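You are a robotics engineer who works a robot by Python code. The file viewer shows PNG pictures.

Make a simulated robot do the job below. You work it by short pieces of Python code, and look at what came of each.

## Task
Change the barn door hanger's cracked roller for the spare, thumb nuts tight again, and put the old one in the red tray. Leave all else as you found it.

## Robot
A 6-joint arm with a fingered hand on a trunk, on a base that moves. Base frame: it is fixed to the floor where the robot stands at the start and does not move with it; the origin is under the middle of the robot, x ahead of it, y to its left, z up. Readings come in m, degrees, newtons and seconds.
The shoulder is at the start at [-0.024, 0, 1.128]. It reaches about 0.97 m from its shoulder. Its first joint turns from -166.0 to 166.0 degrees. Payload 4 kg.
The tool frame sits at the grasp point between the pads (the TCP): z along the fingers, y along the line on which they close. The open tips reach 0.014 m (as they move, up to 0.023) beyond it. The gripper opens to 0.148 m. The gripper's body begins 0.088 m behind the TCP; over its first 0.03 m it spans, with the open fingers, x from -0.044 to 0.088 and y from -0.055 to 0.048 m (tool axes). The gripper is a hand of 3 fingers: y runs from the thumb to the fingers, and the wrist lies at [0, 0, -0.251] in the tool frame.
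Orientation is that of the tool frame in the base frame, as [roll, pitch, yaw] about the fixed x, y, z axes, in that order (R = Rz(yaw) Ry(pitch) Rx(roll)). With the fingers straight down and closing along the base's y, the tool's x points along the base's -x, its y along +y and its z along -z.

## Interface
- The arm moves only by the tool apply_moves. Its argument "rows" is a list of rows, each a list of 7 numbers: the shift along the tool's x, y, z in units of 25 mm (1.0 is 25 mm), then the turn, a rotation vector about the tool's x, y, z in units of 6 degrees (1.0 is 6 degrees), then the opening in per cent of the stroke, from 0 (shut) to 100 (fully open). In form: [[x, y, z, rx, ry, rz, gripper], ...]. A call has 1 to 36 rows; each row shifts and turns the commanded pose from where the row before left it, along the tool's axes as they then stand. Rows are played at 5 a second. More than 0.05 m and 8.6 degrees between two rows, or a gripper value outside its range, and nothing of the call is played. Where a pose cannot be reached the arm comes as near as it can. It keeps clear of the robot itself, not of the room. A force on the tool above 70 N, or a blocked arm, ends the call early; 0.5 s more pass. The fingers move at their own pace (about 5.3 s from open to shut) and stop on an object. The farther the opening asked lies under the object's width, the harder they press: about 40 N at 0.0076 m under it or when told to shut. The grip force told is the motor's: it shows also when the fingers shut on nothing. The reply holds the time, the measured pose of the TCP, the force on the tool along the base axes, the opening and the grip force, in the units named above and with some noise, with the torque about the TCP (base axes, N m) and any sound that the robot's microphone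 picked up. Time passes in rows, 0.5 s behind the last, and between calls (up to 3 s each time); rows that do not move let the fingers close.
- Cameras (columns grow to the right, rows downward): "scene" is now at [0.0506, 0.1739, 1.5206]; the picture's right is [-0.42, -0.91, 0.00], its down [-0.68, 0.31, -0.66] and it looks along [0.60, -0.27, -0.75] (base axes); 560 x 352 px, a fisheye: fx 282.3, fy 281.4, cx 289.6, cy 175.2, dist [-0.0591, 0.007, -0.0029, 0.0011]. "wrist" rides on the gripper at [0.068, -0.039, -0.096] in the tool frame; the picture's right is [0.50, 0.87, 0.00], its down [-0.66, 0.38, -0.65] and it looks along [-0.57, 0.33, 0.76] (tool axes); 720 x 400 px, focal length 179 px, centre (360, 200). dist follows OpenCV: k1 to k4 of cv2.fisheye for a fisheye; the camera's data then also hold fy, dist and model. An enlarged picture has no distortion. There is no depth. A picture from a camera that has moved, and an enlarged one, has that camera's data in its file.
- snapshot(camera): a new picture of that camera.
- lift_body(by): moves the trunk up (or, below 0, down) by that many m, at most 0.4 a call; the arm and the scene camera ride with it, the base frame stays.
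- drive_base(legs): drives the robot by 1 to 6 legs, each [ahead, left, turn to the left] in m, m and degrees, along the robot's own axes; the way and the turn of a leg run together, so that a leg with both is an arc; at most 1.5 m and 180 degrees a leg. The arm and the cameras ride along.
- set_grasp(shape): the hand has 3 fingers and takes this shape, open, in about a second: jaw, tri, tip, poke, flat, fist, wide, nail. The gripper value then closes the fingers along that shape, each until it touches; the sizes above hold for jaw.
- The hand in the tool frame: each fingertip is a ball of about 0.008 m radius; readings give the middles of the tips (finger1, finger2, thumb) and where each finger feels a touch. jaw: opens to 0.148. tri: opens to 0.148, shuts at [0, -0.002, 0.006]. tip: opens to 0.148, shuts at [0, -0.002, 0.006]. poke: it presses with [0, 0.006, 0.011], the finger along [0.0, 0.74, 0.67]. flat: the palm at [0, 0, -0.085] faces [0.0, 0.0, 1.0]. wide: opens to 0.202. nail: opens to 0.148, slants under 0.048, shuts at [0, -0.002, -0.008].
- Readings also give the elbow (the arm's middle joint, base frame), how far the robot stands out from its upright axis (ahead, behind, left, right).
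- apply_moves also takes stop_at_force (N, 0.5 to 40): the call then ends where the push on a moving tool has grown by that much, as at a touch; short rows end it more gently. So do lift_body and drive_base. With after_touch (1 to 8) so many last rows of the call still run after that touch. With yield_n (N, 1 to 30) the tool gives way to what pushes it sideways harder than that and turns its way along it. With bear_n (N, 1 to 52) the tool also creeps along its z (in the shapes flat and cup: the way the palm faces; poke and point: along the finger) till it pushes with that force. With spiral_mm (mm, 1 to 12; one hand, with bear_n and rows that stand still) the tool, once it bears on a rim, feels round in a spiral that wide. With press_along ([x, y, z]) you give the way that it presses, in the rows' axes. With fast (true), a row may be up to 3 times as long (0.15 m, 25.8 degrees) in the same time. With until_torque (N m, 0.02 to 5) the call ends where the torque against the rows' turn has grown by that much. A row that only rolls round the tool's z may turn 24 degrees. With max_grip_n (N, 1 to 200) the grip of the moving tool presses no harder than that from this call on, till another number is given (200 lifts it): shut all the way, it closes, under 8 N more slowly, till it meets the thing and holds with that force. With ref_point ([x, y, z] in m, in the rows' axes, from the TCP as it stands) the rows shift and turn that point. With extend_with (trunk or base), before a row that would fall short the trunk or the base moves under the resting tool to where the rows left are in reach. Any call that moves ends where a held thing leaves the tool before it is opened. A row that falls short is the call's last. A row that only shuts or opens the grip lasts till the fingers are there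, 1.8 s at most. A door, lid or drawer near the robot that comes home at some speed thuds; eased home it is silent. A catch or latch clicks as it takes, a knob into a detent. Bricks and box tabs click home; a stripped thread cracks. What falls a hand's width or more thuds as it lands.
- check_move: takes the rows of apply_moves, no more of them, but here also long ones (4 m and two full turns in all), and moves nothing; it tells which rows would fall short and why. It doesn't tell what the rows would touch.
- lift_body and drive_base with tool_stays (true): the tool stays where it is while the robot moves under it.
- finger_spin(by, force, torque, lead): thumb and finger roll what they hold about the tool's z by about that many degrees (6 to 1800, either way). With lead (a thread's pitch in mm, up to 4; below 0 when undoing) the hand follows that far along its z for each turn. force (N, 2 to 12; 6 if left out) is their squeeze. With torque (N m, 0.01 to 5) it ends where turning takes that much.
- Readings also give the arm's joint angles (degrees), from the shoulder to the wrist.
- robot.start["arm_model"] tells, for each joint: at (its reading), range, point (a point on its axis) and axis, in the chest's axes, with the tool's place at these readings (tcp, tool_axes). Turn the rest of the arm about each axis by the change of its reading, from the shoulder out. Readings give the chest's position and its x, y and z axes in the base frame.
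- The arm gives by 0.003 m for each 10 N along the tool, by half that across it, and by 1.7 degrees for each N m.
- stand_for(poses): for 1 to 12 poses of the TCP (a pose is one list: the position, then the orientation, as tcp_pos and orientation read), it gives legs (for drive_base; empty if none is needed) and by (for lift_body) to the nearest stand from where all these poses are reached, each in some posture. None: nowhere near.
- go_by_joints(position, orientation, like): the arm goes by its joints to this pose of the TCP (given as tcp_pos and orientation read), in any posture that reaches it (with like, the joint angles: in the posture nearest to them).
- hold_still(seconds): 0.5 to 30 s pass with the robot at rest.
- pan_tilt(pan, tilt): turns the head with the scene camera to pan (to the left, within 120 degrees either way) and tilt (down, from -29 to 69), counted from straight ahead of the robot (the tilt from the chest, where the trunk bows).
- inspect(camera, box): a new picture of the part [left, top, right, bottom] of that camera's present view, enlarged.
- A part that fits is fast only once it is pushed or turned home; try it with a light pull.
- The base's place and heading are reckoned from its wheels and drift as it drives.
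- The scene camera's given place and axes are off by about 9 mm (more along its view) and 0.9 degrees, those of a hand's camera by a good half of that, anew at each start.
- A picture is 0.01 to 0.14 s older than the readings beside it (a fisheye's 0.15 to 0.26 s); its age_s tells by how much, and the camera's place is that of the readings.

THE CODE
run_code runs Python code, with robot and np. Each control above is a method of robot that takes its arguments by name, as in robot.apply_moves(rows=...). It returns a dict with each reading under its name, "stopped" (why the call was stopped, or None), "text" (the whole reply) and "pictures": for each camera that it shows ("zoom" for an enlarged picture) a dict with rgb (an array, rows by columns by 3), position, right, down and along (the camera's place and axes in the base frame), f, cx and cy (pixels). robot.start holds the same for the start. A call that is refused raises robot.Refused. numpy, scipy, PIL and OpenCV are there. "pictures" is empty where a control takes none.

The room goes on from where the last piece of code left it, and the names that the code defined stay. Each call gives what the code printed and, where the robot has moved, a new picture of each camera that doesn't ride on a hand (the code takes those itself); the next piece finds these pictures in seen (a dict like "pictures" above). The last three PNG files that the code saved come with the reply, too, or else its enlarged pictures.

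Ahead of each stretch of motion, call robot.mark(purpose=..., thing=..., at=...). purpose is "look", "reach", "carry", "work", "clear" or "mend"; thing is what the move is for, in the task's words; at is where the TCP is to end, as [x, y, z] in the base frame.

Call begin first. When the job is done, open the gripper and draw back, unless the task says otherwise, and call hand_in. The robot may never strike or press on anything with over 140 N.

Request:
begin()

```text
The code runs in /workdir/runs/start0.
time: 0.0
tcp_pos: [0.3666, 0.1917, 0.958]
orientation: [-180.0, 0.1, 180.0]
wrist_force: [-0.5, 0.5, -0.2]
wrist_torque: [0.03, 0.01, 0.0]
grip_width: 0.1479
grasp_force: 0.1
shape: jaw
fingertips: [[0.0706, 0.0408, 0.0066], [-0.0712, 0.0409, 0.0057], [0.0002, -0.0818, 0.006]]
joint angles: [-27.0, 17.6, 0.0, 116.6, -5.3, 39.3, -59.0]
elbow: [0.1534, 0.0696, 1.4544]
trunk travel left (down, up): [-0.277, 0.04]
robot x, y, heading: [-0.0012, -0.0001, 0.2]
stands out: [0.45, 0.276, 0.357, 0.26]
chest position: [-0.0532, 0.0002, 1.1317]
chest axes: [[0.9916, 0.0, -0.1297], [0.0, 1.0, 0.0], [0.1297, 0.0, 0.9916]]
head pan, tilt: [-24.6, 48.9]
at 0 s; pictures: scene
```

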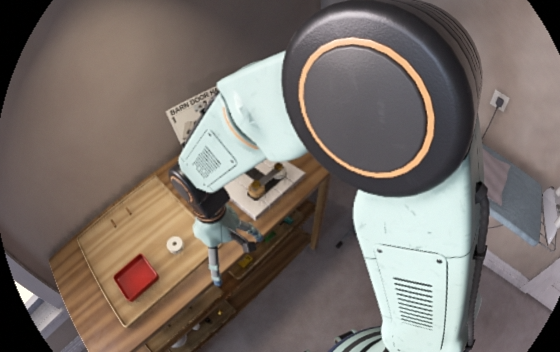

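```python
import pprint
from PIL import Image
s=robot.start
print(s.keys())
pprint.pprint(s['arm_model'])
for k,v in s['pictures'].items():
    print(k,{a:b for a,b in v.items() if a!='rgb'})
r=robot.snapshot(camera='wrist')
print(r['text'])
w=r['pictures']['wrist']
print({a:b for a,b in w.items() if a!='rgb'})
Image.fromarray(w['rgb']).resize((1440,800),Image.LANCZOS).save('w.png')
r=robot.inspect(camera='scene',box=[150,70,350,230])
Image.fromarray(r['pictures']['zoom']['rgb']).save('z1.png')
print({a:b for a,b in r['pictures']['zoom'].items() if a!='rgb'},r['pictures']['zoom']['rgb'].shape)
r=robot.inspect(camera='scene',box=[50,160,250,340])
Image.fromarray(r['pictures']['zoom']['rgb']).save('z2.png')
```

```text
dict_keys(['stopped', 'text', 'time', 'tcp_pos', 'orientation', 'wrist_force', 'wrist_torque', 'grip_width', 'grasp_force', 'shape', 'fingertips', 'joint angles', 'elbow', 'trunk travel left (down, up)', 'robot x, y, heading', 'stands out', 'chest position', 'chest axes', 'head pan, tilt', 'pictures', 'arm_model'])
{'at': [-27.01, 17.57, 0.0, 116.61, -5.34, 39.29, -59.04],
 'axis': [[0.0, 0.0, -1.0],
          [-0.4542, 0.8909, 0.0],
          [0.0, 0.0, 0.0],
          [-0.4542, 0.8909, 0.0],
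          [0.6389, 0.3257, -0.697],
          [-0.5101, 0.8575, -0.0668],
          [0.1297, 0.0, -0.9915]],
 'point': [[0.03, 0.0, -0.1675],
           [0.03, 0.0, 0.0],
           [0.0602, 0.0154, 0.1071],
           [0.163, 0.0678, 0.3454],
           [0.2573, 0.1159, 0.2956],
           [0.4074, 0.1924, 0.1318],
           [0.4165, 0.1924, 0.0624]],
 'range': [[-164.0, 164.0],
           [-84.0, 118.0],
           [0.0, 0.0],
           [2.0, 147.0],
           [-164.0, 164.0],
           [-115.0, 115.0],
           [-172.0, 172.0]],
 'slides': [False, False, False, False, False, False, False],
 'tcp': [0.4399, 0.1924, -0.1167],
 'tool_axes': [[-0.9915, 0.0001, -0.1297],
               [0.0001, 1.0, 0.0],
               [0.1297, 0.0, -0.9915]]}
scene {'position': array([0.0506, 0.1739, 1.5206]), 'right': array([-0.417 , -0.9089,  0.    ]), 'down': array([-0.6848,  0.3142, -0.6575]), 'along': array([ 0.5976, -0.2742, -0.7535]), 'f': 282.3, 'cx': 289.6, 'cy': 175.2, 'fy': 281.4, 'dist': array([-0.0591,  0.007 , -0.0029,  0.0011]), 'model': 'fisheye', 'age_s': 0.225}
wrist {'position': array([0.2992, 0.153 , 1.0555]), 'right': array([-0.4998,  0.8661,  0.0011]), 'down': array([0.6565, 0.3781, 0.6528]), 'along': array([ 0.565 ,  0.3271, -0.7575]), 'f': 179.1, 'cx': 360.0, 'cy': 200.0, 'age_s': 0.044}
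taken
{'position': array([0.2992, 0.153 , 1.0555]), 'right': array([-0.4998,  0.8661,  0.0011]), 'down': array([0.6565, 0.3781, 0.6528]), 'along': array([ 0.565 ,  0.3271, -0.7575]), 'f': 179.1, 'cx': 360.0, 'cy': 200.0, 'age_s': 0.044}
{'position': array([0.0506, 0.1739, 1.5206]), 'right': array([-0.417 , -0.9089,  0.    ]), 'down': array([-0.6848,  0.3142, -0.6575]), 'along': array([ 0.5976, -0.2742, -0.7535]), 'f': 684.3, 'cx': 401.7, 'cy': 356.5, 'age_s': 0.225} (560, 560, 3)
at 0 s; pictures: w.png, z1.png, z2.png
```

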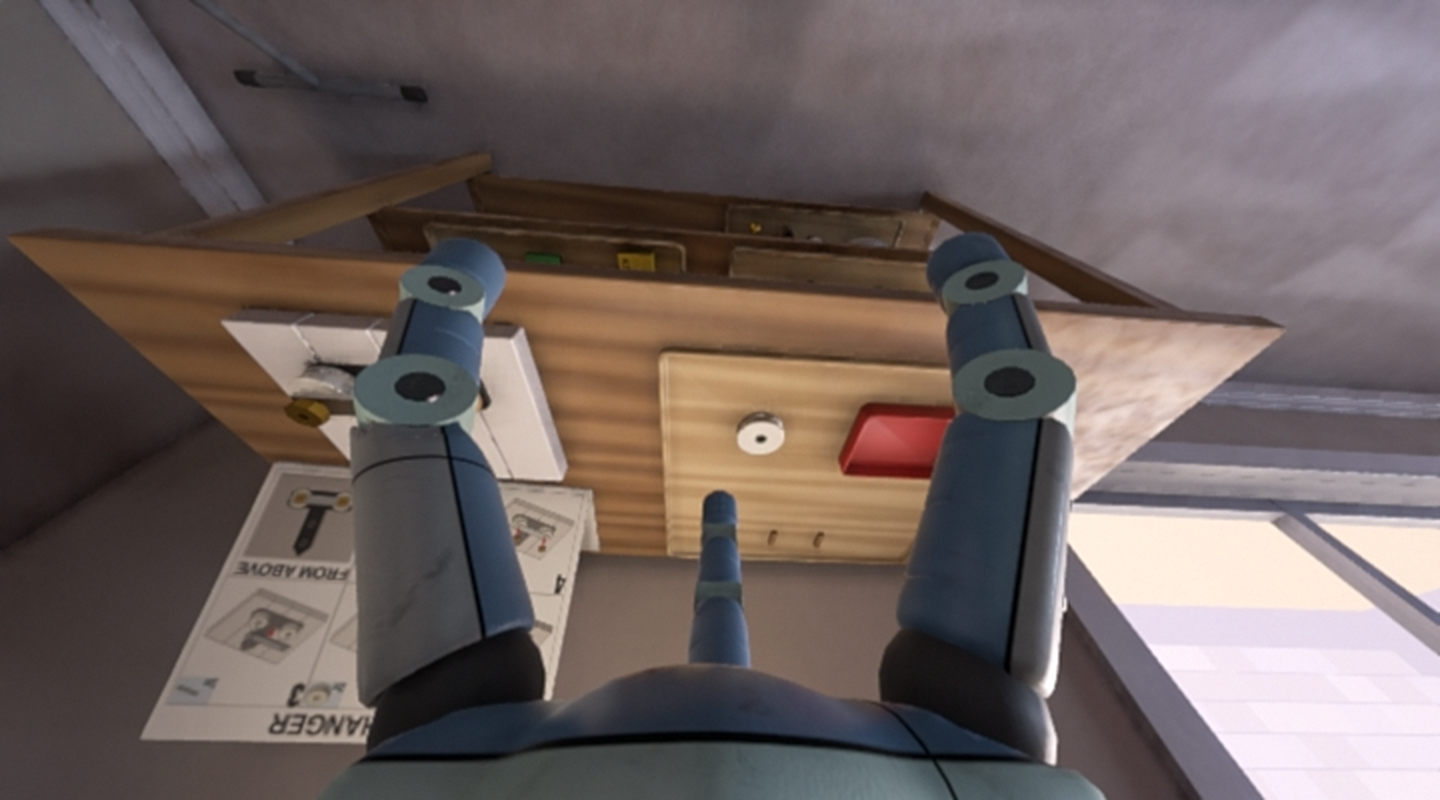

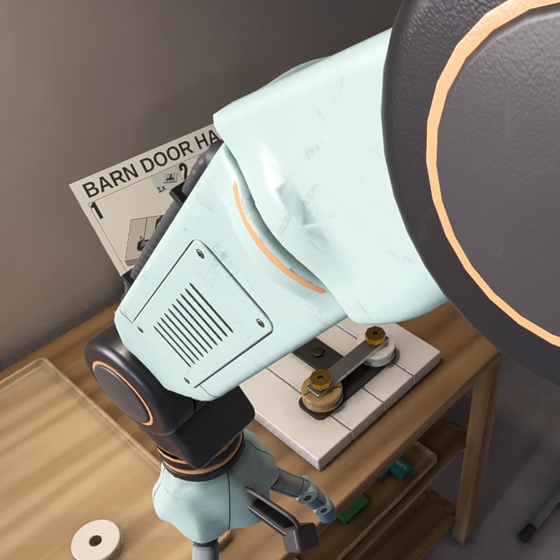

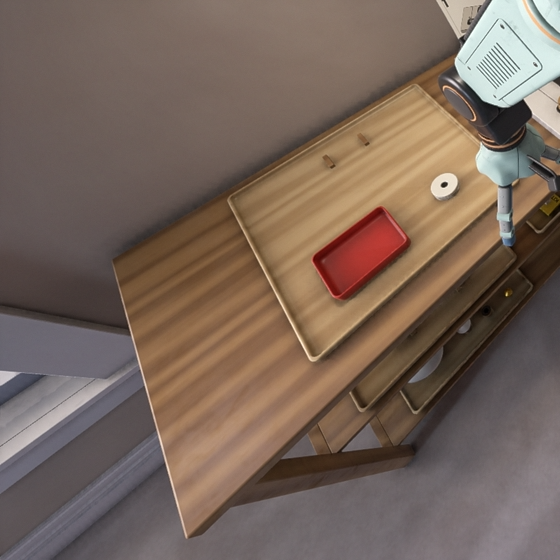

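```python
def zoom(cam,box,name,rot=0,scale=None):
    r=robot.inspect(camera=cam,box=box)
    z=r['pictures']['zoom']
    im=Image.fromarray(z['rgb'])
    if rot: im=im.rotate(rot,expand=True)
    if scale: im=im.resize((int(im.width*scale),int(im.height*scale)),Image.LANCZOS)
    im.save(name)
    print(name,z['rgb'].shape,{a:b for a,b in z.items() if a!='rgb'})
    return z
zs1=zoom('scene',[238,152,298,212],'z1.png',scale=2)
zw1=zoom('wrist',[60,220,200,380],'z2.png',rot=180,scale=1.5)
zw2=zoom('wrist',[220,230,320,350],'z3.png',rot=180,scale=1.5)
```

```text
z1.png (560, 560, 3) {'position': array([0.0506, 0.1739, 1.5206]), 'right': array([-0.417 , -0.9089,  0.    ]), 'down': array([-0.6848,  0.3142, -0.6575]), 'along': array([ 0.5976, -0.2742, -0.7535]), 'f': 2089.1, 'cx': 443.7, 'cy': 227.9, 'age_s': 0.225}
z2.png (400, 720, 3) {'position': array([0.2992, 0.153 , 1.0555]), 'right': array([-0.4998,  0.8661,  0.0011]), 'down': array([0.6565, 0.3781, 0.6528]), 'along': array([ 0.565 ,  0.3271, -0.7575]), 'f': 447.8, 'cx': 900.0, 'cy': -50.0, 'age_s': 0.044}
z3.png (400, 720, 3) {'position': array([0.2992, 0.153 , 1.0555]), 'right': array([-0.4998,  0.8661,  0.0011]), 'down': array([0.6565, 0.3781, 0.6528]), 'along': array([ 0.565 ,  0.3271, -0.7575]), 'f': 597.0, 'cx': 660.0, 'cy': -100.0, 'age_s': 0.044}
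at 0 s; pictures: z1.png, z2.png, z3.png
```

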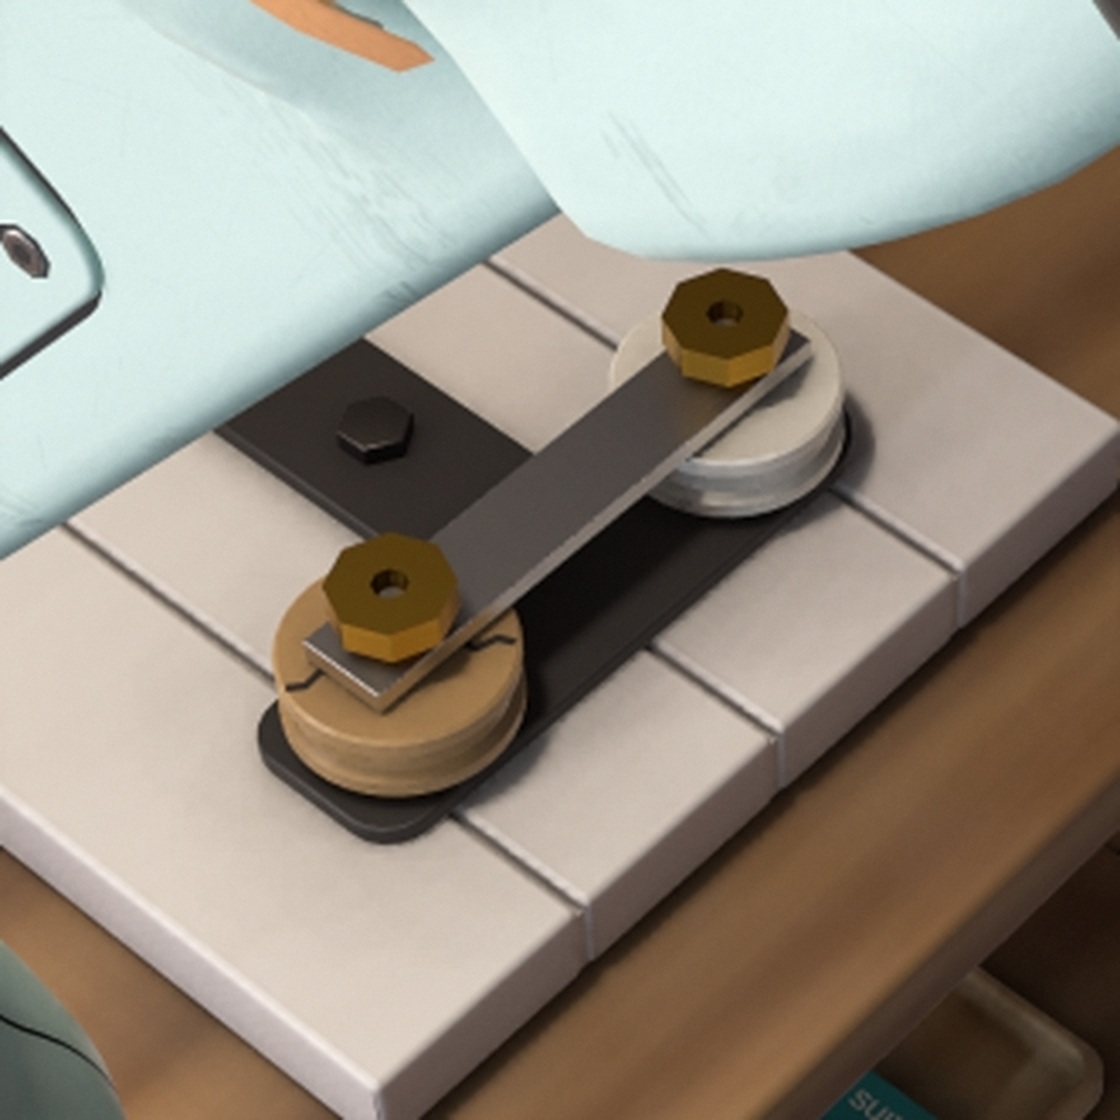

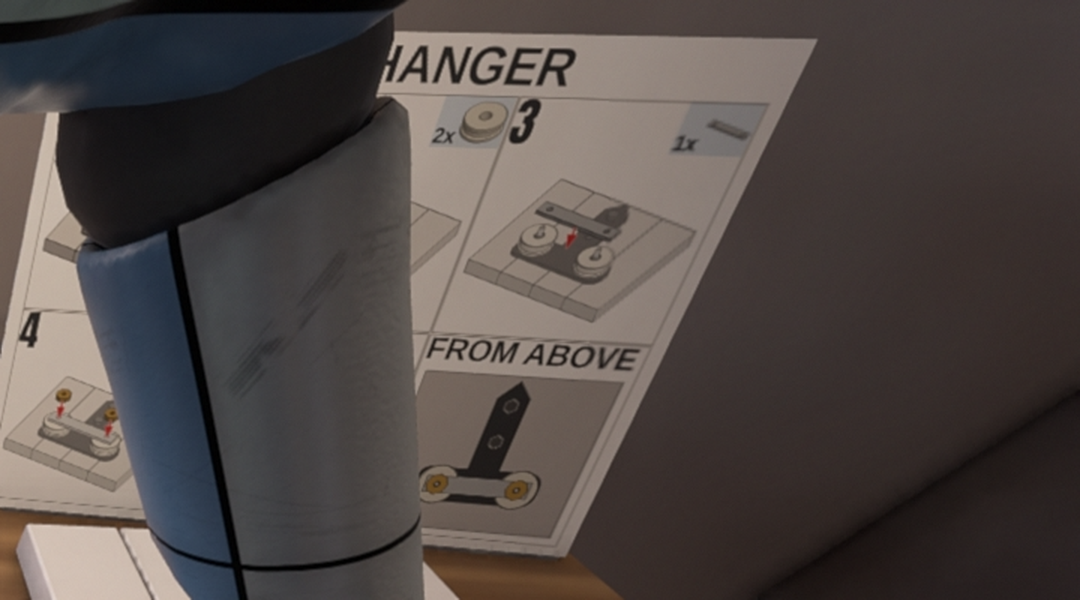

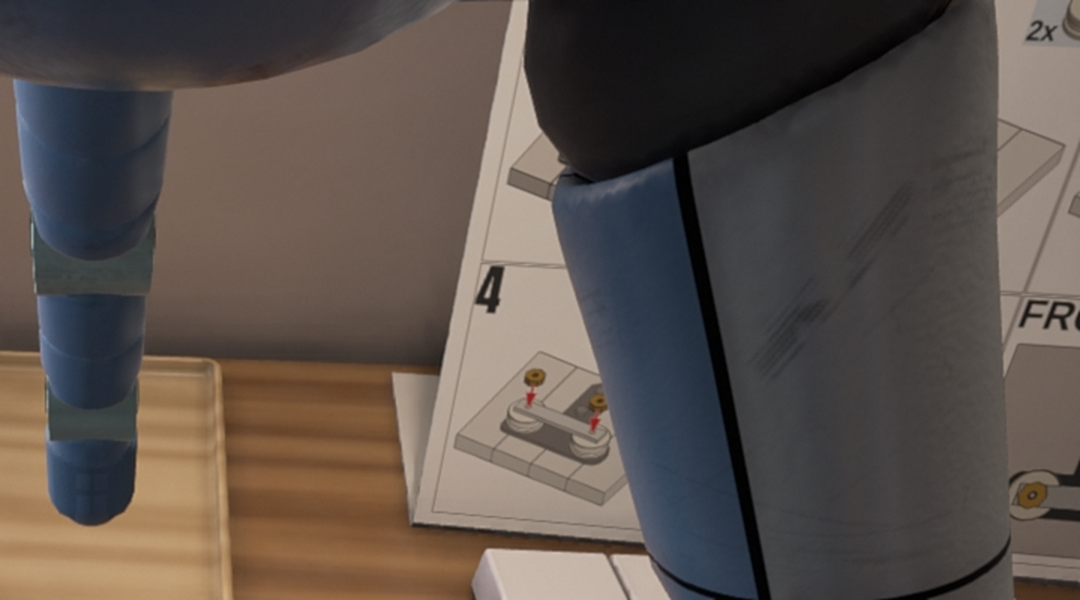

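```python
zs2=zoom('scene',[150,220,200,270],'z1.png',scale=2)
zs3=zoom('scene',[95,190,145,240],'z2.png',scale=2)
zw3=zoom('wrist',[340,190,460,290],'z3.png',scale=2)
```

```text
z1.png (560, 560, 3) {'position': array([0.0506, 0.1739, 1.5206]), 'right': array([-0.417 , -0.9089,  0.    ]), 'down': array([-0.6848,  0.3142, -0.6575]), 'along': array([ 0.5976, -0.2742, -0.7535]), 'f': 2089.1, 'cx': 1234.4, 'cy': -307.7, 'age_s': 0.225}
z2.png (560, 560, 3) {'position': array([0.0506, 0.1739, 1.5206]), 'right': array([-0.417 , -0.9089,  0.    ]), 'down': array([-0.6848,  0.3142, -0.6575]), 'along': array([ 0.5976, -0.2742, -0.7535]), 'f': 1800.9, 'cx': 1592.9, 'cy': -39.3, 'age_s': 0.225}
z3.png (400, 720, 3) {'position': array([0.2992, 0.153 , 1.0555]), 'right': array([-0.4998,  0.8661,  0.0011]), 'down': array([0.6565, 0.3781, 0.6528]), 'along': array([ 0.565 ,  0.3271, -0.7575]), 'f': 716.4, 'cx': 200.0, 'cy': 40.0, 'age_s': 0.044}
at 0 s; pictures: z1.png, z2.png, z3.png
```

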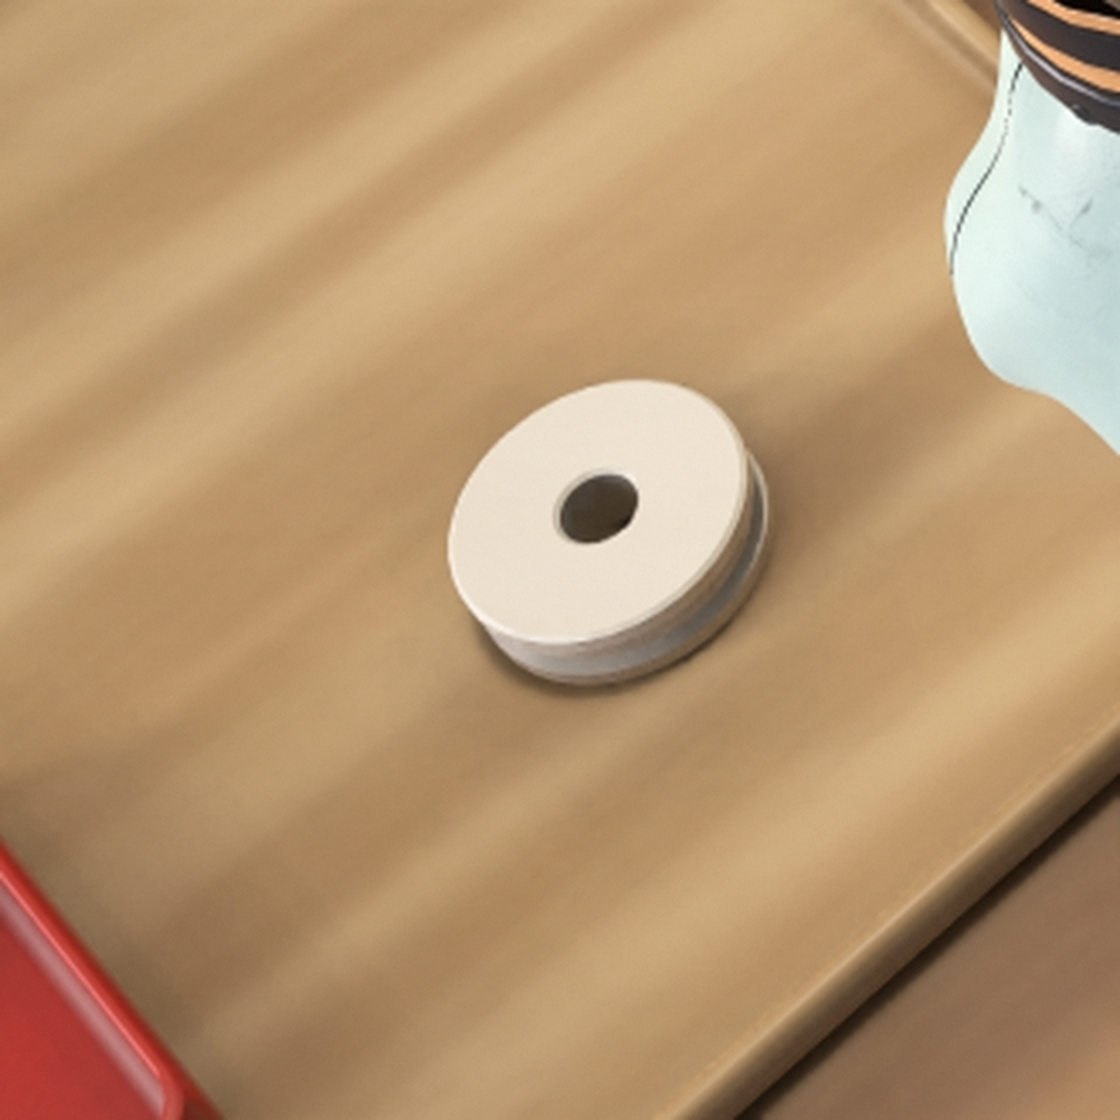

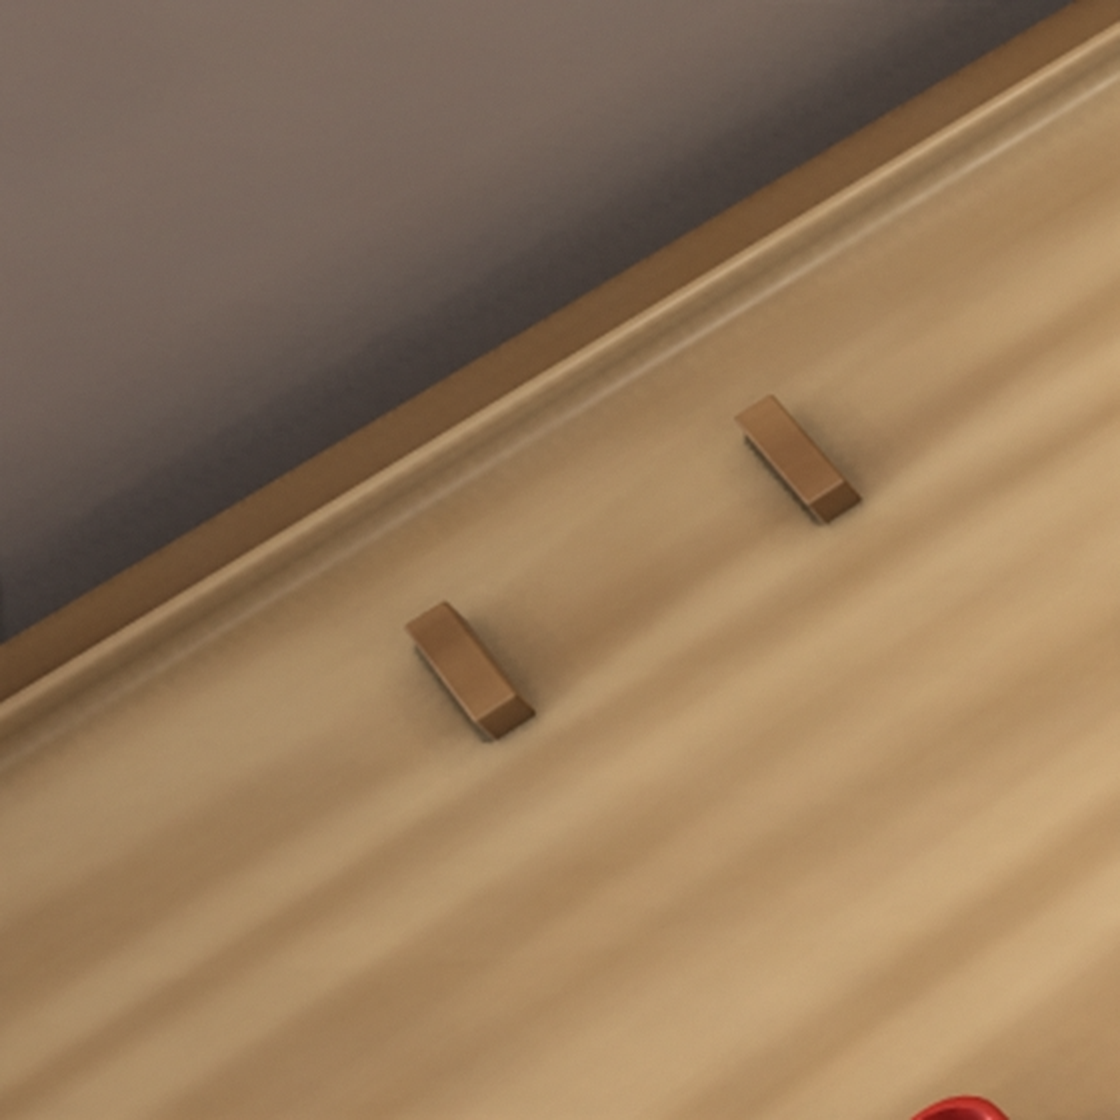

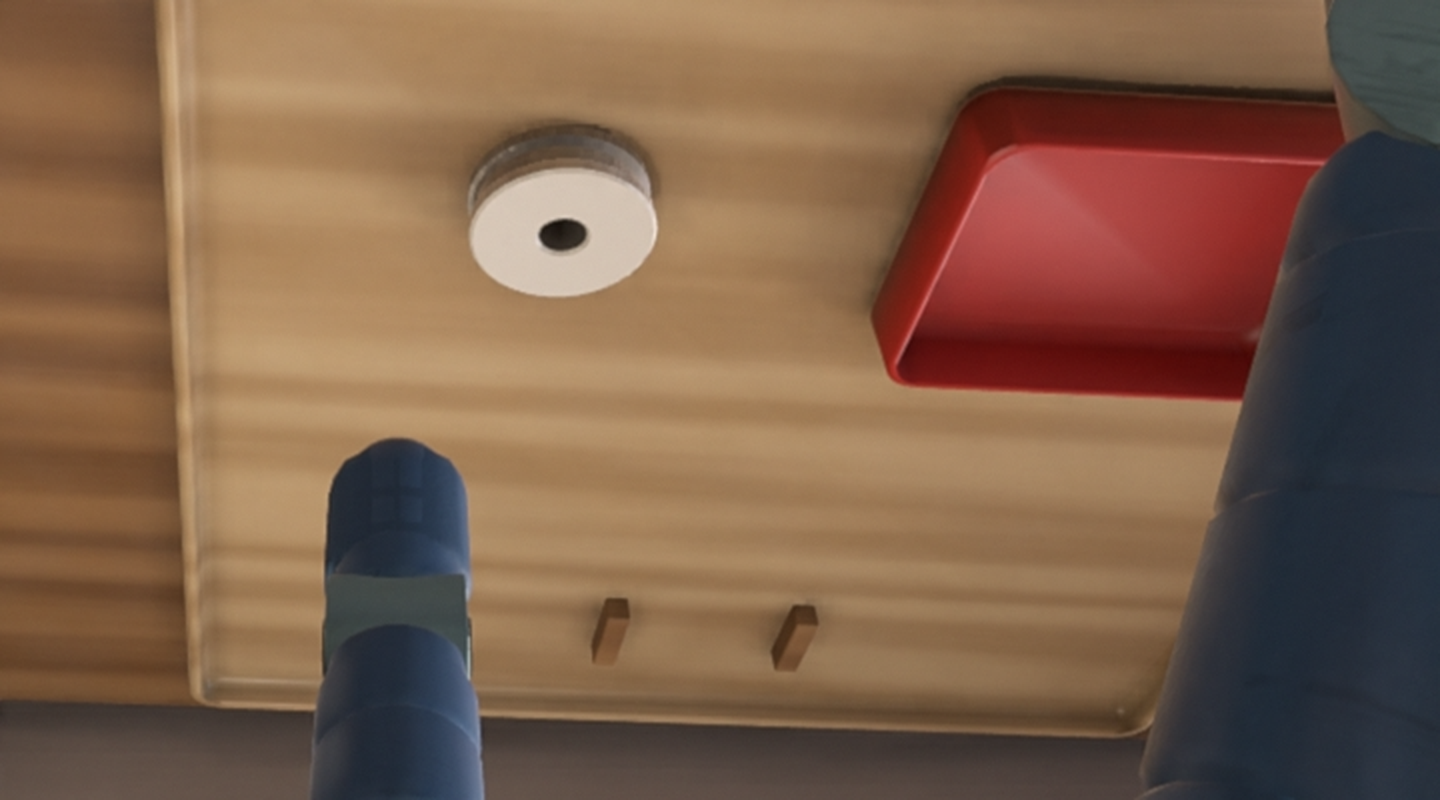

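```python
from scipy.spatial.transform import Rotation as Rot
np.set_printoptions(precision=4,suppress=True)
def ray(z,u,v,sc=1):
    u=u/sc; v=v/sc
    d=np.array(z['along'])+np.array(z['right'])*(u-z['cx'])/z['f']+np.array(z['down'])*(v-z['cy'])/z['f']
    return np.array(z['position'],float),d/np.linalg.norm(d)
def tri(*rays):
    A=np.zeros((3,3));b=np.zeros(3)
    for p,d in rays:
        M=np.eye(3)-np.outer(d,d);A+=M;b+=M@p
    x=np.linalg.solve(A,b)
    return x,[round(float(np.linalg.norm(np.cross(x-p,d))),4) for p,d in rays]
def onz(r,z):
    p,d=r; return p+d*(z-p[2])/d[2]
def proj(z,P,sc=1):
    q=np.array(P)-z['position']; a=q@z['along']
    return np.array([z['cx']+z['f']*(q@z['right'])/a,z['cy']+z['f']*(q@z['down'])/a])*sc
print('spare',tri(ray(zs2,597,507,2),ray(zw3,563,234,2)))
print('rest1',tri(ray(zs3,790,448,2),ray(zw3,610,640,2)))
print('rest2',tri(ray(zs3,461,659,2),ray(zw3,795,646,2)))
zw4=zoom('wrist',[105,145,225,225],'z3.png',scale=2)
zw5=zoom('wrist',[200,150,350,250],'z2.png',scale=2)
```

```text
spare (array([0.5404, 0.3497, 0.7658]), [0.0023, 0.0023])
rest1 (array([0.7483, 0.5134, 0.7548]), [0.0007, 0.0007])
rest2 (array([0.7176, 0.5873, 0.7524]), [0.0012, 0.0012])
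z3.png (400, 720, 3) {'position': array([0.2992, 0.153 , 1.0555]), 'right': array([-0.4998,  0.8661,  0.0011]), 'down': array([0.6565, 0.3781, 0.6528]), 'along': array([ 0.565 ,  0.3271, -0.7575]), 'f': 895.5, 'cx': 1335.0, 'cy': 275.0, 'age_s': 0.044}
z2.png (400, 720, 3) {'position': array([0.2992, 0.153 , 1.0555]), 'right': array([-0.4998,  0.8661,  0.0011]), 'down': array([0.6565, 0.3781, 0.6528]), 'along': array([ 0.565 ,  0.3271, -0.7575]), 'f': 716.4, 'cx': 700.0, 'cy': 200.0, 'age_s': 0.044}
at 0 s; pictures: z3.png, z2.png
```

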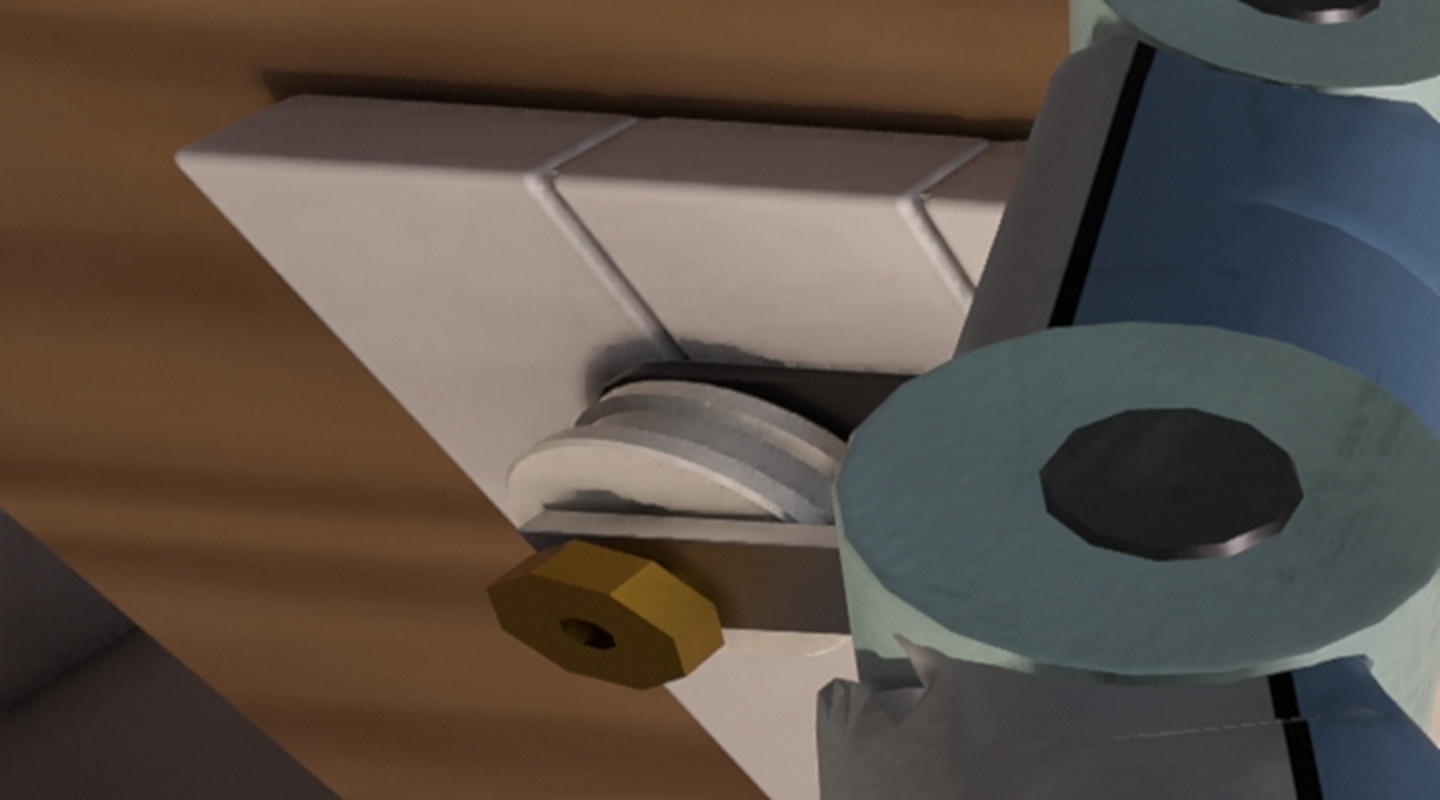

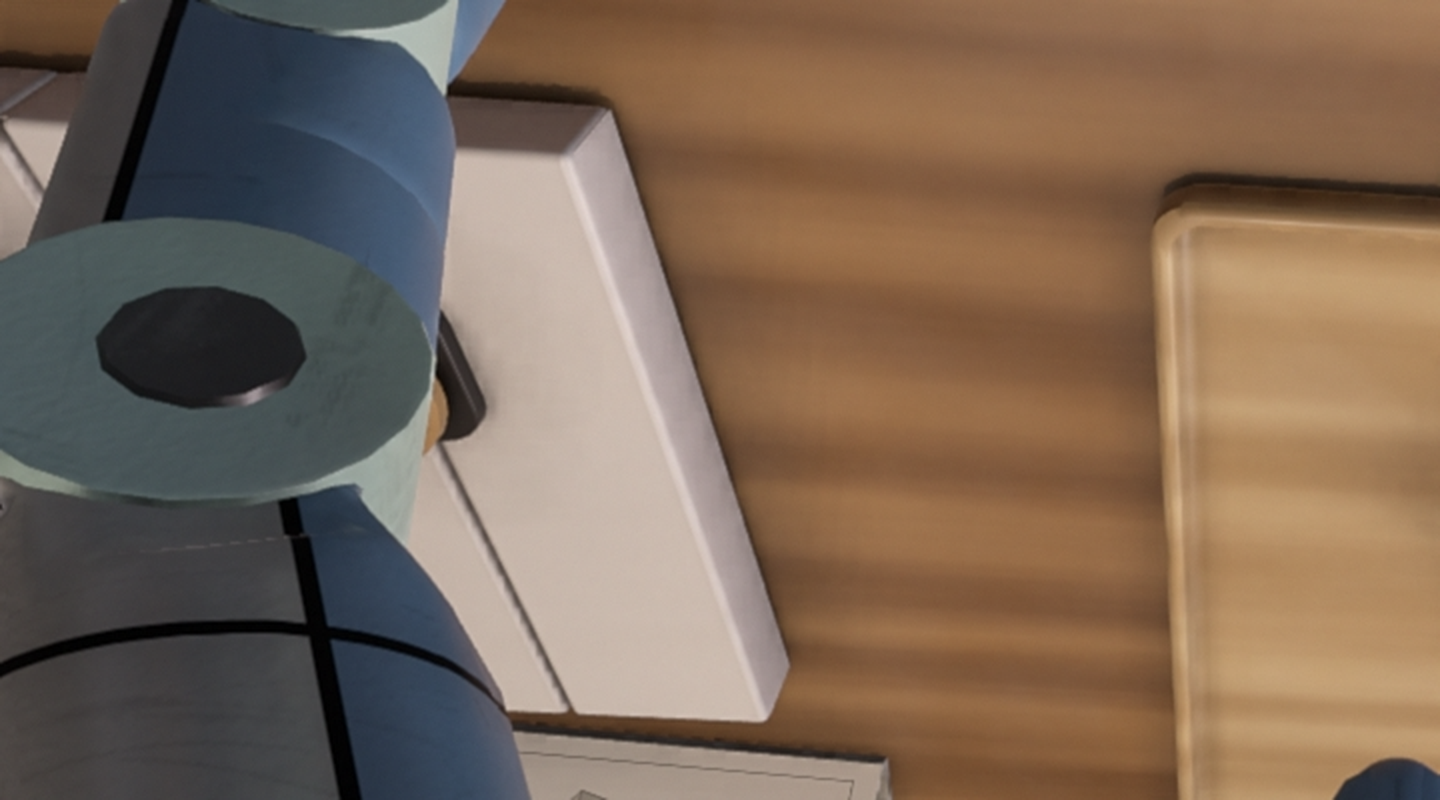

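```python
nR,e=tri(ray(zs1,725,313,2),ray(zw4,587,632,2));print('nutR',nR,e)
print('board corner',tri(ray(zs1,379,1088,2),ray(zw5,566,156,2)))
print('groove',tri(ray(zs1,960,572,2),ray(zw4,540,182,2)))
print('groove2',tri(ray(zs1,780,735,2),ray(zw4,910,202,2)))
print('barcorner',tri(ray(zs1,809,340,2),ray(zw4,520,530,2)))
zt=nR[2]
nL=onz(ray(zs1,390,582,2),zt);nR2=onz(ray(zs1,725,313,2),zt)
print(nL,nR2,np.linalg.norm(nL-nR2),np.degrees(np.arctan2(*(nL-nR2)[[1,0]])))
oc=[(392,531),(439,546),(459,583),(438,619),(389,634),(342,618),(322,582),(343,545)]
pp=np.array([onz(ray(zs1,u,v,2),zt) for u,v in oc]);print(np.linalg.norm(pp-pp.mean(0),axis=1),np.degrees(np.arctan2((pp-pp.mean(0))[:,1],(pp-pp.mean(0))[:,0])))
zb=zt-0.012
for p in [(303,642),(381,695),(809,340)]: print(onz(ray(zs1,*p,2),zb))
print('spare dia',np.linalg.norm(onz(ray(zw3,470,232,2),.7658)-onz(ray(zw3,658,229,2),.7658)),np.linalg.norm(onz(ray(zw3,539,235,2),.7658)-onz(ray(zw3,587,234,2),.7658)))
for p in [(1000,150),(895,383)]: print('tray',onz(ray(zw3,*p,2),0.77))
for p in [(1160,225)]: print('bigtray',onz(ray(zw5,*p,2),0.755))
for p in [(197,703),(1140,735)]: print('bigtray',onz(ray(zw3,*p,2),0.755))
for p in [(10,236),(1283,326)]: print('table',onz(ray(w,*p,2),0.742))
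for p in [(888,760),(520,732)]: print('sign',onz(ray(zw5,*p,2),0.742))
for p in [(765,720)]: print('board',onz(ray(zw5,*p,2),0.765))
```

```text
nutR [ 0.6603 -0.058   0.8275] [0.0069, 0.0069]
board corner (array([0.5111, 0.0799, 0.8042]), [0.0044, 0.0044])
groove (array([ 0.6095, -0.0932,  0.7768]), [0.0085, 0.0085])
groove2 (array([ 0.5792, -0.0352,  0.7811]), [0.0074, 0.0074])
barcorner (array([ 0.6578, -0.0773,  0.8131]), [0.0074, 0.0074])
[0.6121 0.0336 0.8275] [ 0.6547 -0.0627  0.8275] 0.10538888370347076 113.85117919683535
[0.0143 0.014  0.0147 0.0149 0.0143 0.0138 0.0147 0.0151] [ -21.4724  -68.6026 -115.7475 -157.6987  158.5508  111.4307   65.3767
   22.3324]
[0.6139 0.054  0.8155]
[0.5933 0.0437 0.8155]
[ 0.6493 -0.081   0.8155]
spare dia 0.05511143116733935 0.014103515076163496
tray [0.4519 0.4319 0.77  ]
tray [0.5442 0.4787 0.77  ]
bigtray [0.5032 0.2017 0.755 ]
bigtray [0.8835 0.3869 0.755 ]
bigtray [0.697  0.7738 0.755 ]
table [ 0.6709 -0.3098  0.742 ]
table [0.1738 0.7198 0.742 ]
sign [0.7788 0.2124 0.742 ]
sign [0.8282 0.0924 0.742 ]
board [0.742  0.1661 0.765 ]
at 0 s; pictures: none, as the robot has not moved
```

```python
def P(x,y,z,yaw=180): return [x,y,z,180,0,yaw]
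poses=[P(.612,.034,.82),P(.655,-.063,.82),P(.655,-.063,.88),P(.54,.35,.76),P(.47,.52,.78),P(.733,.55,.765,114),P(.733,.55,.82,114)]
for ps in (poses,poses[:5]):
    try:
        r=robot.stand_for(poses=ps);print(r['text'])
    except Exception as e: print(e)
```

```text
legs: None
by: None
legs: [[0.15, 0.075, 0.0]]
by: 0.0
at 0 s; pictures: scene
```

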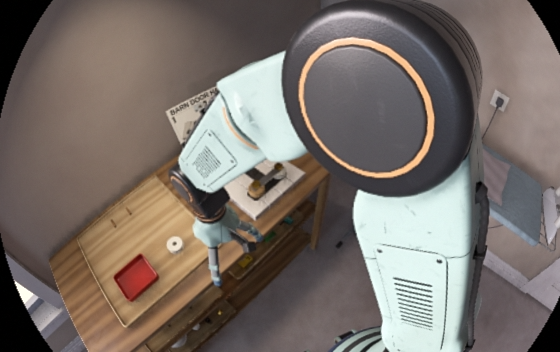

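```python
for ps in (poses[5:],poses[:4],poses[:3],poses[3:5],poses[4:5]):
    try:
        r=robot.stand_for(poses=ps);print(r['text'].replace('\n',' '))
    except Exception as e: print(e)
def Rm(o): return Rot.from_euler('xyz',o,degrees=True)
cur=dict(p=np.array(s['tcp_pos']),R=Rm(s['orientation']))
def longrow(p,R,g=100):
    d=cur['R'].inv().apply(np.array(p)-cur['p'])/0.025
    rv=np.degrees((cur['R'].inv()*R).as_rotvec())/6
    return [*map(float,d),*map(float,rv),g]
for q in poses:
    print(q, robot.check_move(rows=[longrow(q[:3],Rm(q[3:]))])['text'])
zb=zoom('scene',[230,200,430,352],'z1.png',scale=1.5)
```

```text
legs: [[0.15, 0.15, 0.0], [0.0, 0.0, -90.0]] by: -0.1
legs: [[0.15, 0.0, 0.0]] by: 0.0
legs: [[0.15, 0.0, 0.0]] by: 0.0
legs: [[0.15, 0.075, 0.0]] by: 0.0
legs: [[0.075, 0.15, 0.0]] by: 0.0
[0.612, 0.034, 0.82, 180, 0, 180] every row is in reach
fingertips at the last pose, as now bent (base frame): [[0.542, 0.076, 0.815], [0.684, 0.076, 0.815], [0.613, -0.047, 0.815]]
[0.655, -0.063, 0.82, 180, 0, 180] every row is in reach
fingertips at the last pose, as now bent (base frame): [[0.585, -0.021, 0.815], [0.727, -0.021, 0.815], [0.656, -0.144, 0.815]]
[0.655, -0.063, 0.88, 180, 0, 180] every row is in reach
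fingertips at the last pose, as now bent (base frame): [[0.585, -0.021, 0.875], [0.727, -0.021, 0.875], [0.656, -0.144, 0.875]]
[0.54, 0.35, 0.76, 180, 0, 180] every row is in reach
fingertips at the last pose, as now bent (base frame): [[0.47, 0.392, 0.755], [0.612, 0.392, 0.755], [0.541, 0.269, 0.755]]
[0.47, 0.52, 0.78, 180, 0, 180] every row is in reach
fingertips at the last pose, as now bent (base frame): [[0.4, 0.562, 0.775], [0.542, 0.562, 0.775], [0.471, 0.439, 0.775]]
[0.733, 0.55, 0.765, 180, 0, 114] would fall short: row 1 (row 1: the arm is stretched; short by 0.23 m and 28.0 degrees; no clear posture reaches the last pose from here; it does with the base 0.212 m ahead and 0.212 to the left; with extend_with the robot looks for a place from which the rows are in reach)
fingertips at the last pose, as now bent (base frame): [[0.742, 0.632, 0.76], [0.8, 0.502, 0.759], [0.659, 0.517, 0.76]]
[0.733, 0.55, 0.82, 180, 0, 114] would fall short: row 1 (row 1: the arm is stretched; short by 0.223 m and 28.0 degrees; no clear posture reaches the last pose from here; it does with the base 0.212 m ahead and 0.212 to the left; with extend_with the robot looks for a place from which the rows are in reach)
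fingertips at the last pose, as now bent (base frame): [[0.742, 0.632, 0.815], [0.8, 0.502, 0.814], [0.659, 0.517, 0.815]]
z1.png (560, 560, 3) {'position': array([0.0506, 0.1739, 1.5206]), 'right': array([-0.417 , -0.9089,  0.    ]), 'down': array([-0.6848,  0.3142, -0.6575]), 'along': array([ 0.5976, -0.2742, -0.7535]), 'f': 595.0, 'cx': 153.2, 'cy': -3.5, 'age_s': 0.225}
at 0 s; pictures: scene, z1.png
```

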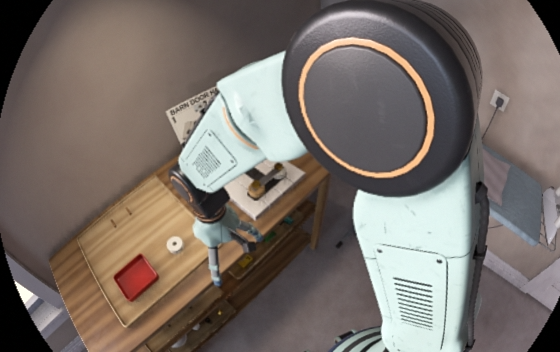

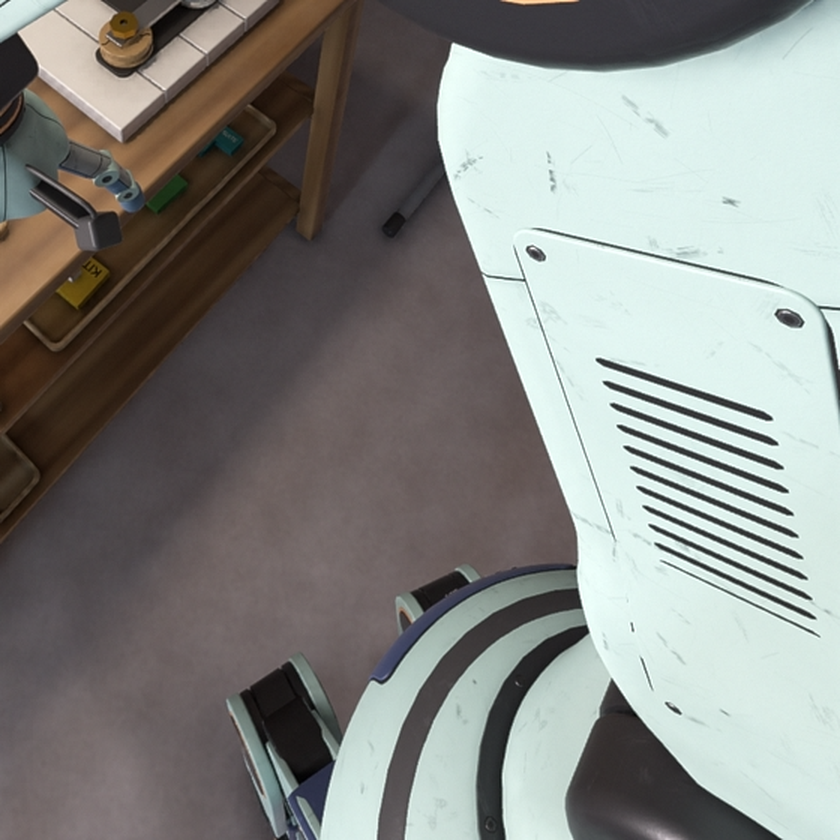

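```python
robot.mark(purpose='reach',thing='thumb nut',at=[0.497,0.262,0.958])
r=robot.set_grasp(shape='tip');print(r['text'])
r=robot.drive_base(legs=[[0.13,0.07,0]]);print(r['text'])
last=r
wA=robot.snapshot(camera='wrist')['pictures']['wrist']
print({a:b for a,b in wA.items() if a!='rgb'})
Image.fromarray(wA['rgb']).resize((1440,800),Image.LANCZOS).save('w.png')
```

```text
time: 0.9
tcp_pos: [0.3667, 0.1917, 0.958]
orientation: [-180.0, 0.1, 180.0]
wrist_force: [-0.3, 0.2, -0.1]
wrist_torque: [-0.02, -0.03, 0.03]
grip_width: 0.1479
grasp_force: 0.0
shape: tip
fingertips: [[0.0706, 0.0408, 0.0066], [-0.0712, 0.0409, 0.0057], [0.0002, -0.0818, 0.006]]
joint angles: [-27.0, 17.6, 0.0, 116.6, -5.3, 39.3, -59.0]
elbow: [0.1534, 0.0696, 1.4544]
trunk travel left (down, up): [-0.277, 0.04]
robot x, y, heading: [-0.0012, -0.0001, 0.2]
stands out: [0.45, 0.276, 0.357, 0.26]
chest position: [-0.0532, 0.0002, 1.1317]
chest axes: [[0.9916, 0.0, -0.1297], [0.0, 1.0, 0.0], [0.1297, 0.0, 0.9916]]
head pan, tilt: [-24.6, 48.9]
time: 2.6
tcp_pos: [0.4976, 0.263, 0.9584]
orientation: [-180.0, 0.1, 179.9]
wrist_force: [0.0, 0.8, 0.5]
wrist_torque: [0.02, -0.02, -0.01]
grip_width: 0.1479
grasp_force: 0.0
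shape: tip
fingertips: [[0.0706, 0.0408, 0.0066], [-0.0712, 0.0409, 0.0057], [0.0002, -0.0818, 0.006]]
joint angles: [-27.0, 17.6, 0.0, 116.6, -5.3, 39.3, -59.0]
elbow: [0.2827, 0.138, 1.453]
trunk travel left (down, up): [-0.277, 0.04]
robot x, y, heading: [0.1282, 0.0677, -0.2]
stands out: [0.451, 0.276, 0.357, 0.26]
chest position: [0.0756, 0.0705, 1.1312]
chest axes: [[0.9915, -0.0014, -0.1301], [0.0013, 1.0, -0.0003], [0.1301, 0.0001, 0.9915]]
head pan, tilt: [-24.6, 48.9]
{'position': array([0.4287, 0.2235, 1.0555]), 'right': array([-0.4995,  0.8663,  0.0002]), 'down': array([0.6559, 0.3781, 0.6533]), 'along': array([ 0.5659,  0.3264, -0.7572]), 'f': 179.1, 'cx': 360.0, 'cy': 200.0, 'age_s': 0.031}
at 3 s; pictures: scene, w.png
```

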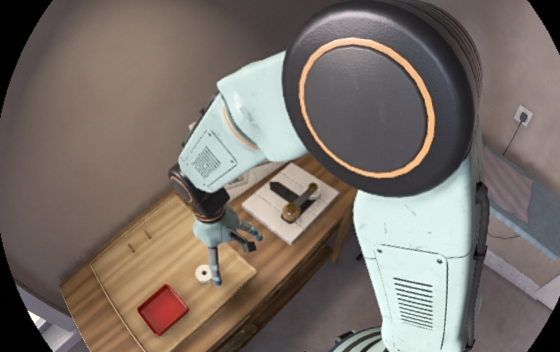

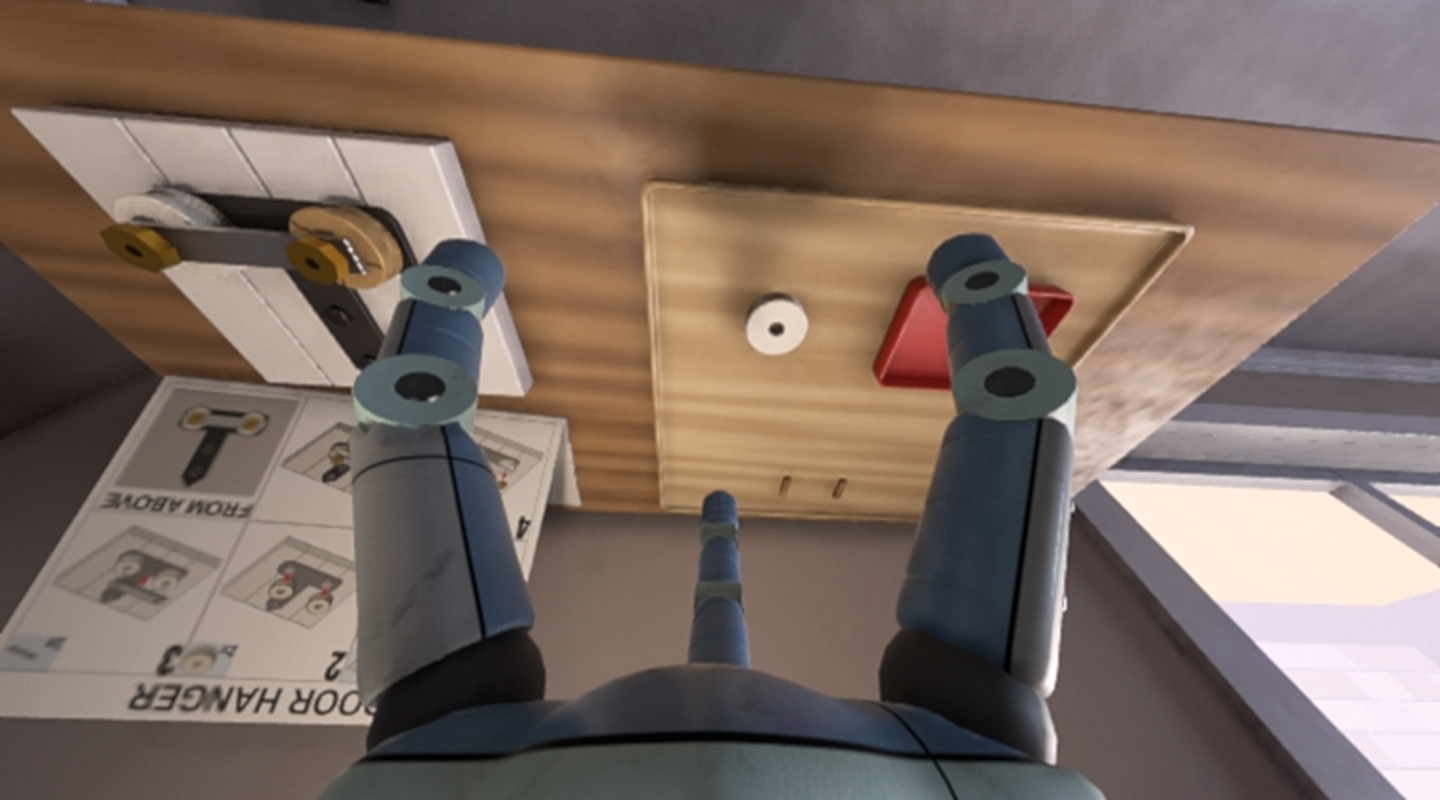

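```python
A1=zoom('wrist',[45,80,205,160],'z1.png',scale=2)
A2=zoom('wrist',[330,130,450,196],'z2.png',scale=2)
SA=zoom('scene',[268,172,328,232],'z3.png',scale=2)
```

```text
z1.png (400, 720, 3) {'position': array([0.4287, 0.2235, 1.0555]), 'right': array([-0.4995,  0.8663,  0.0002]), 'down': array([0.6559, 0.3781, 0.6533]), 'along': array([ 0.5659,  0.3264, -0.7572]), 'f': 806.0, 'cx': 1417.5, 'cy': 560.0, 'age_s': 0.031}
z2.png (400, 720, 3) {'position': array([0.4287, 0.2235, 1.0555]), 'right': array([-0.4995,  0.8663,  0.0002]), 'down': array([0.6559, 0.3781, 0.6533]), 'along': array([ 0.5659,  0.3264, -0.7572]), 'f': 1074.6, 'cx': 180.0, 'cy': 422.0, 'age_s': 0.031}
z3.png (560, 560, 3) {'position': array([0.18  , 0.2442, 1.5205]), 'right': array([-0.4181, -0.9084,  0.0005]), 'down': array([-0.6848,  0.3149, -0.6572]), 'along': array([ 0.5968, -0.2751, -0.7537]), 'f': 2089.1, 'cx': 215.7, 'cy': 76.2, 'age_s': 0.212}
at 3 s; pictures: z1.png, z2.png, z3.png
```

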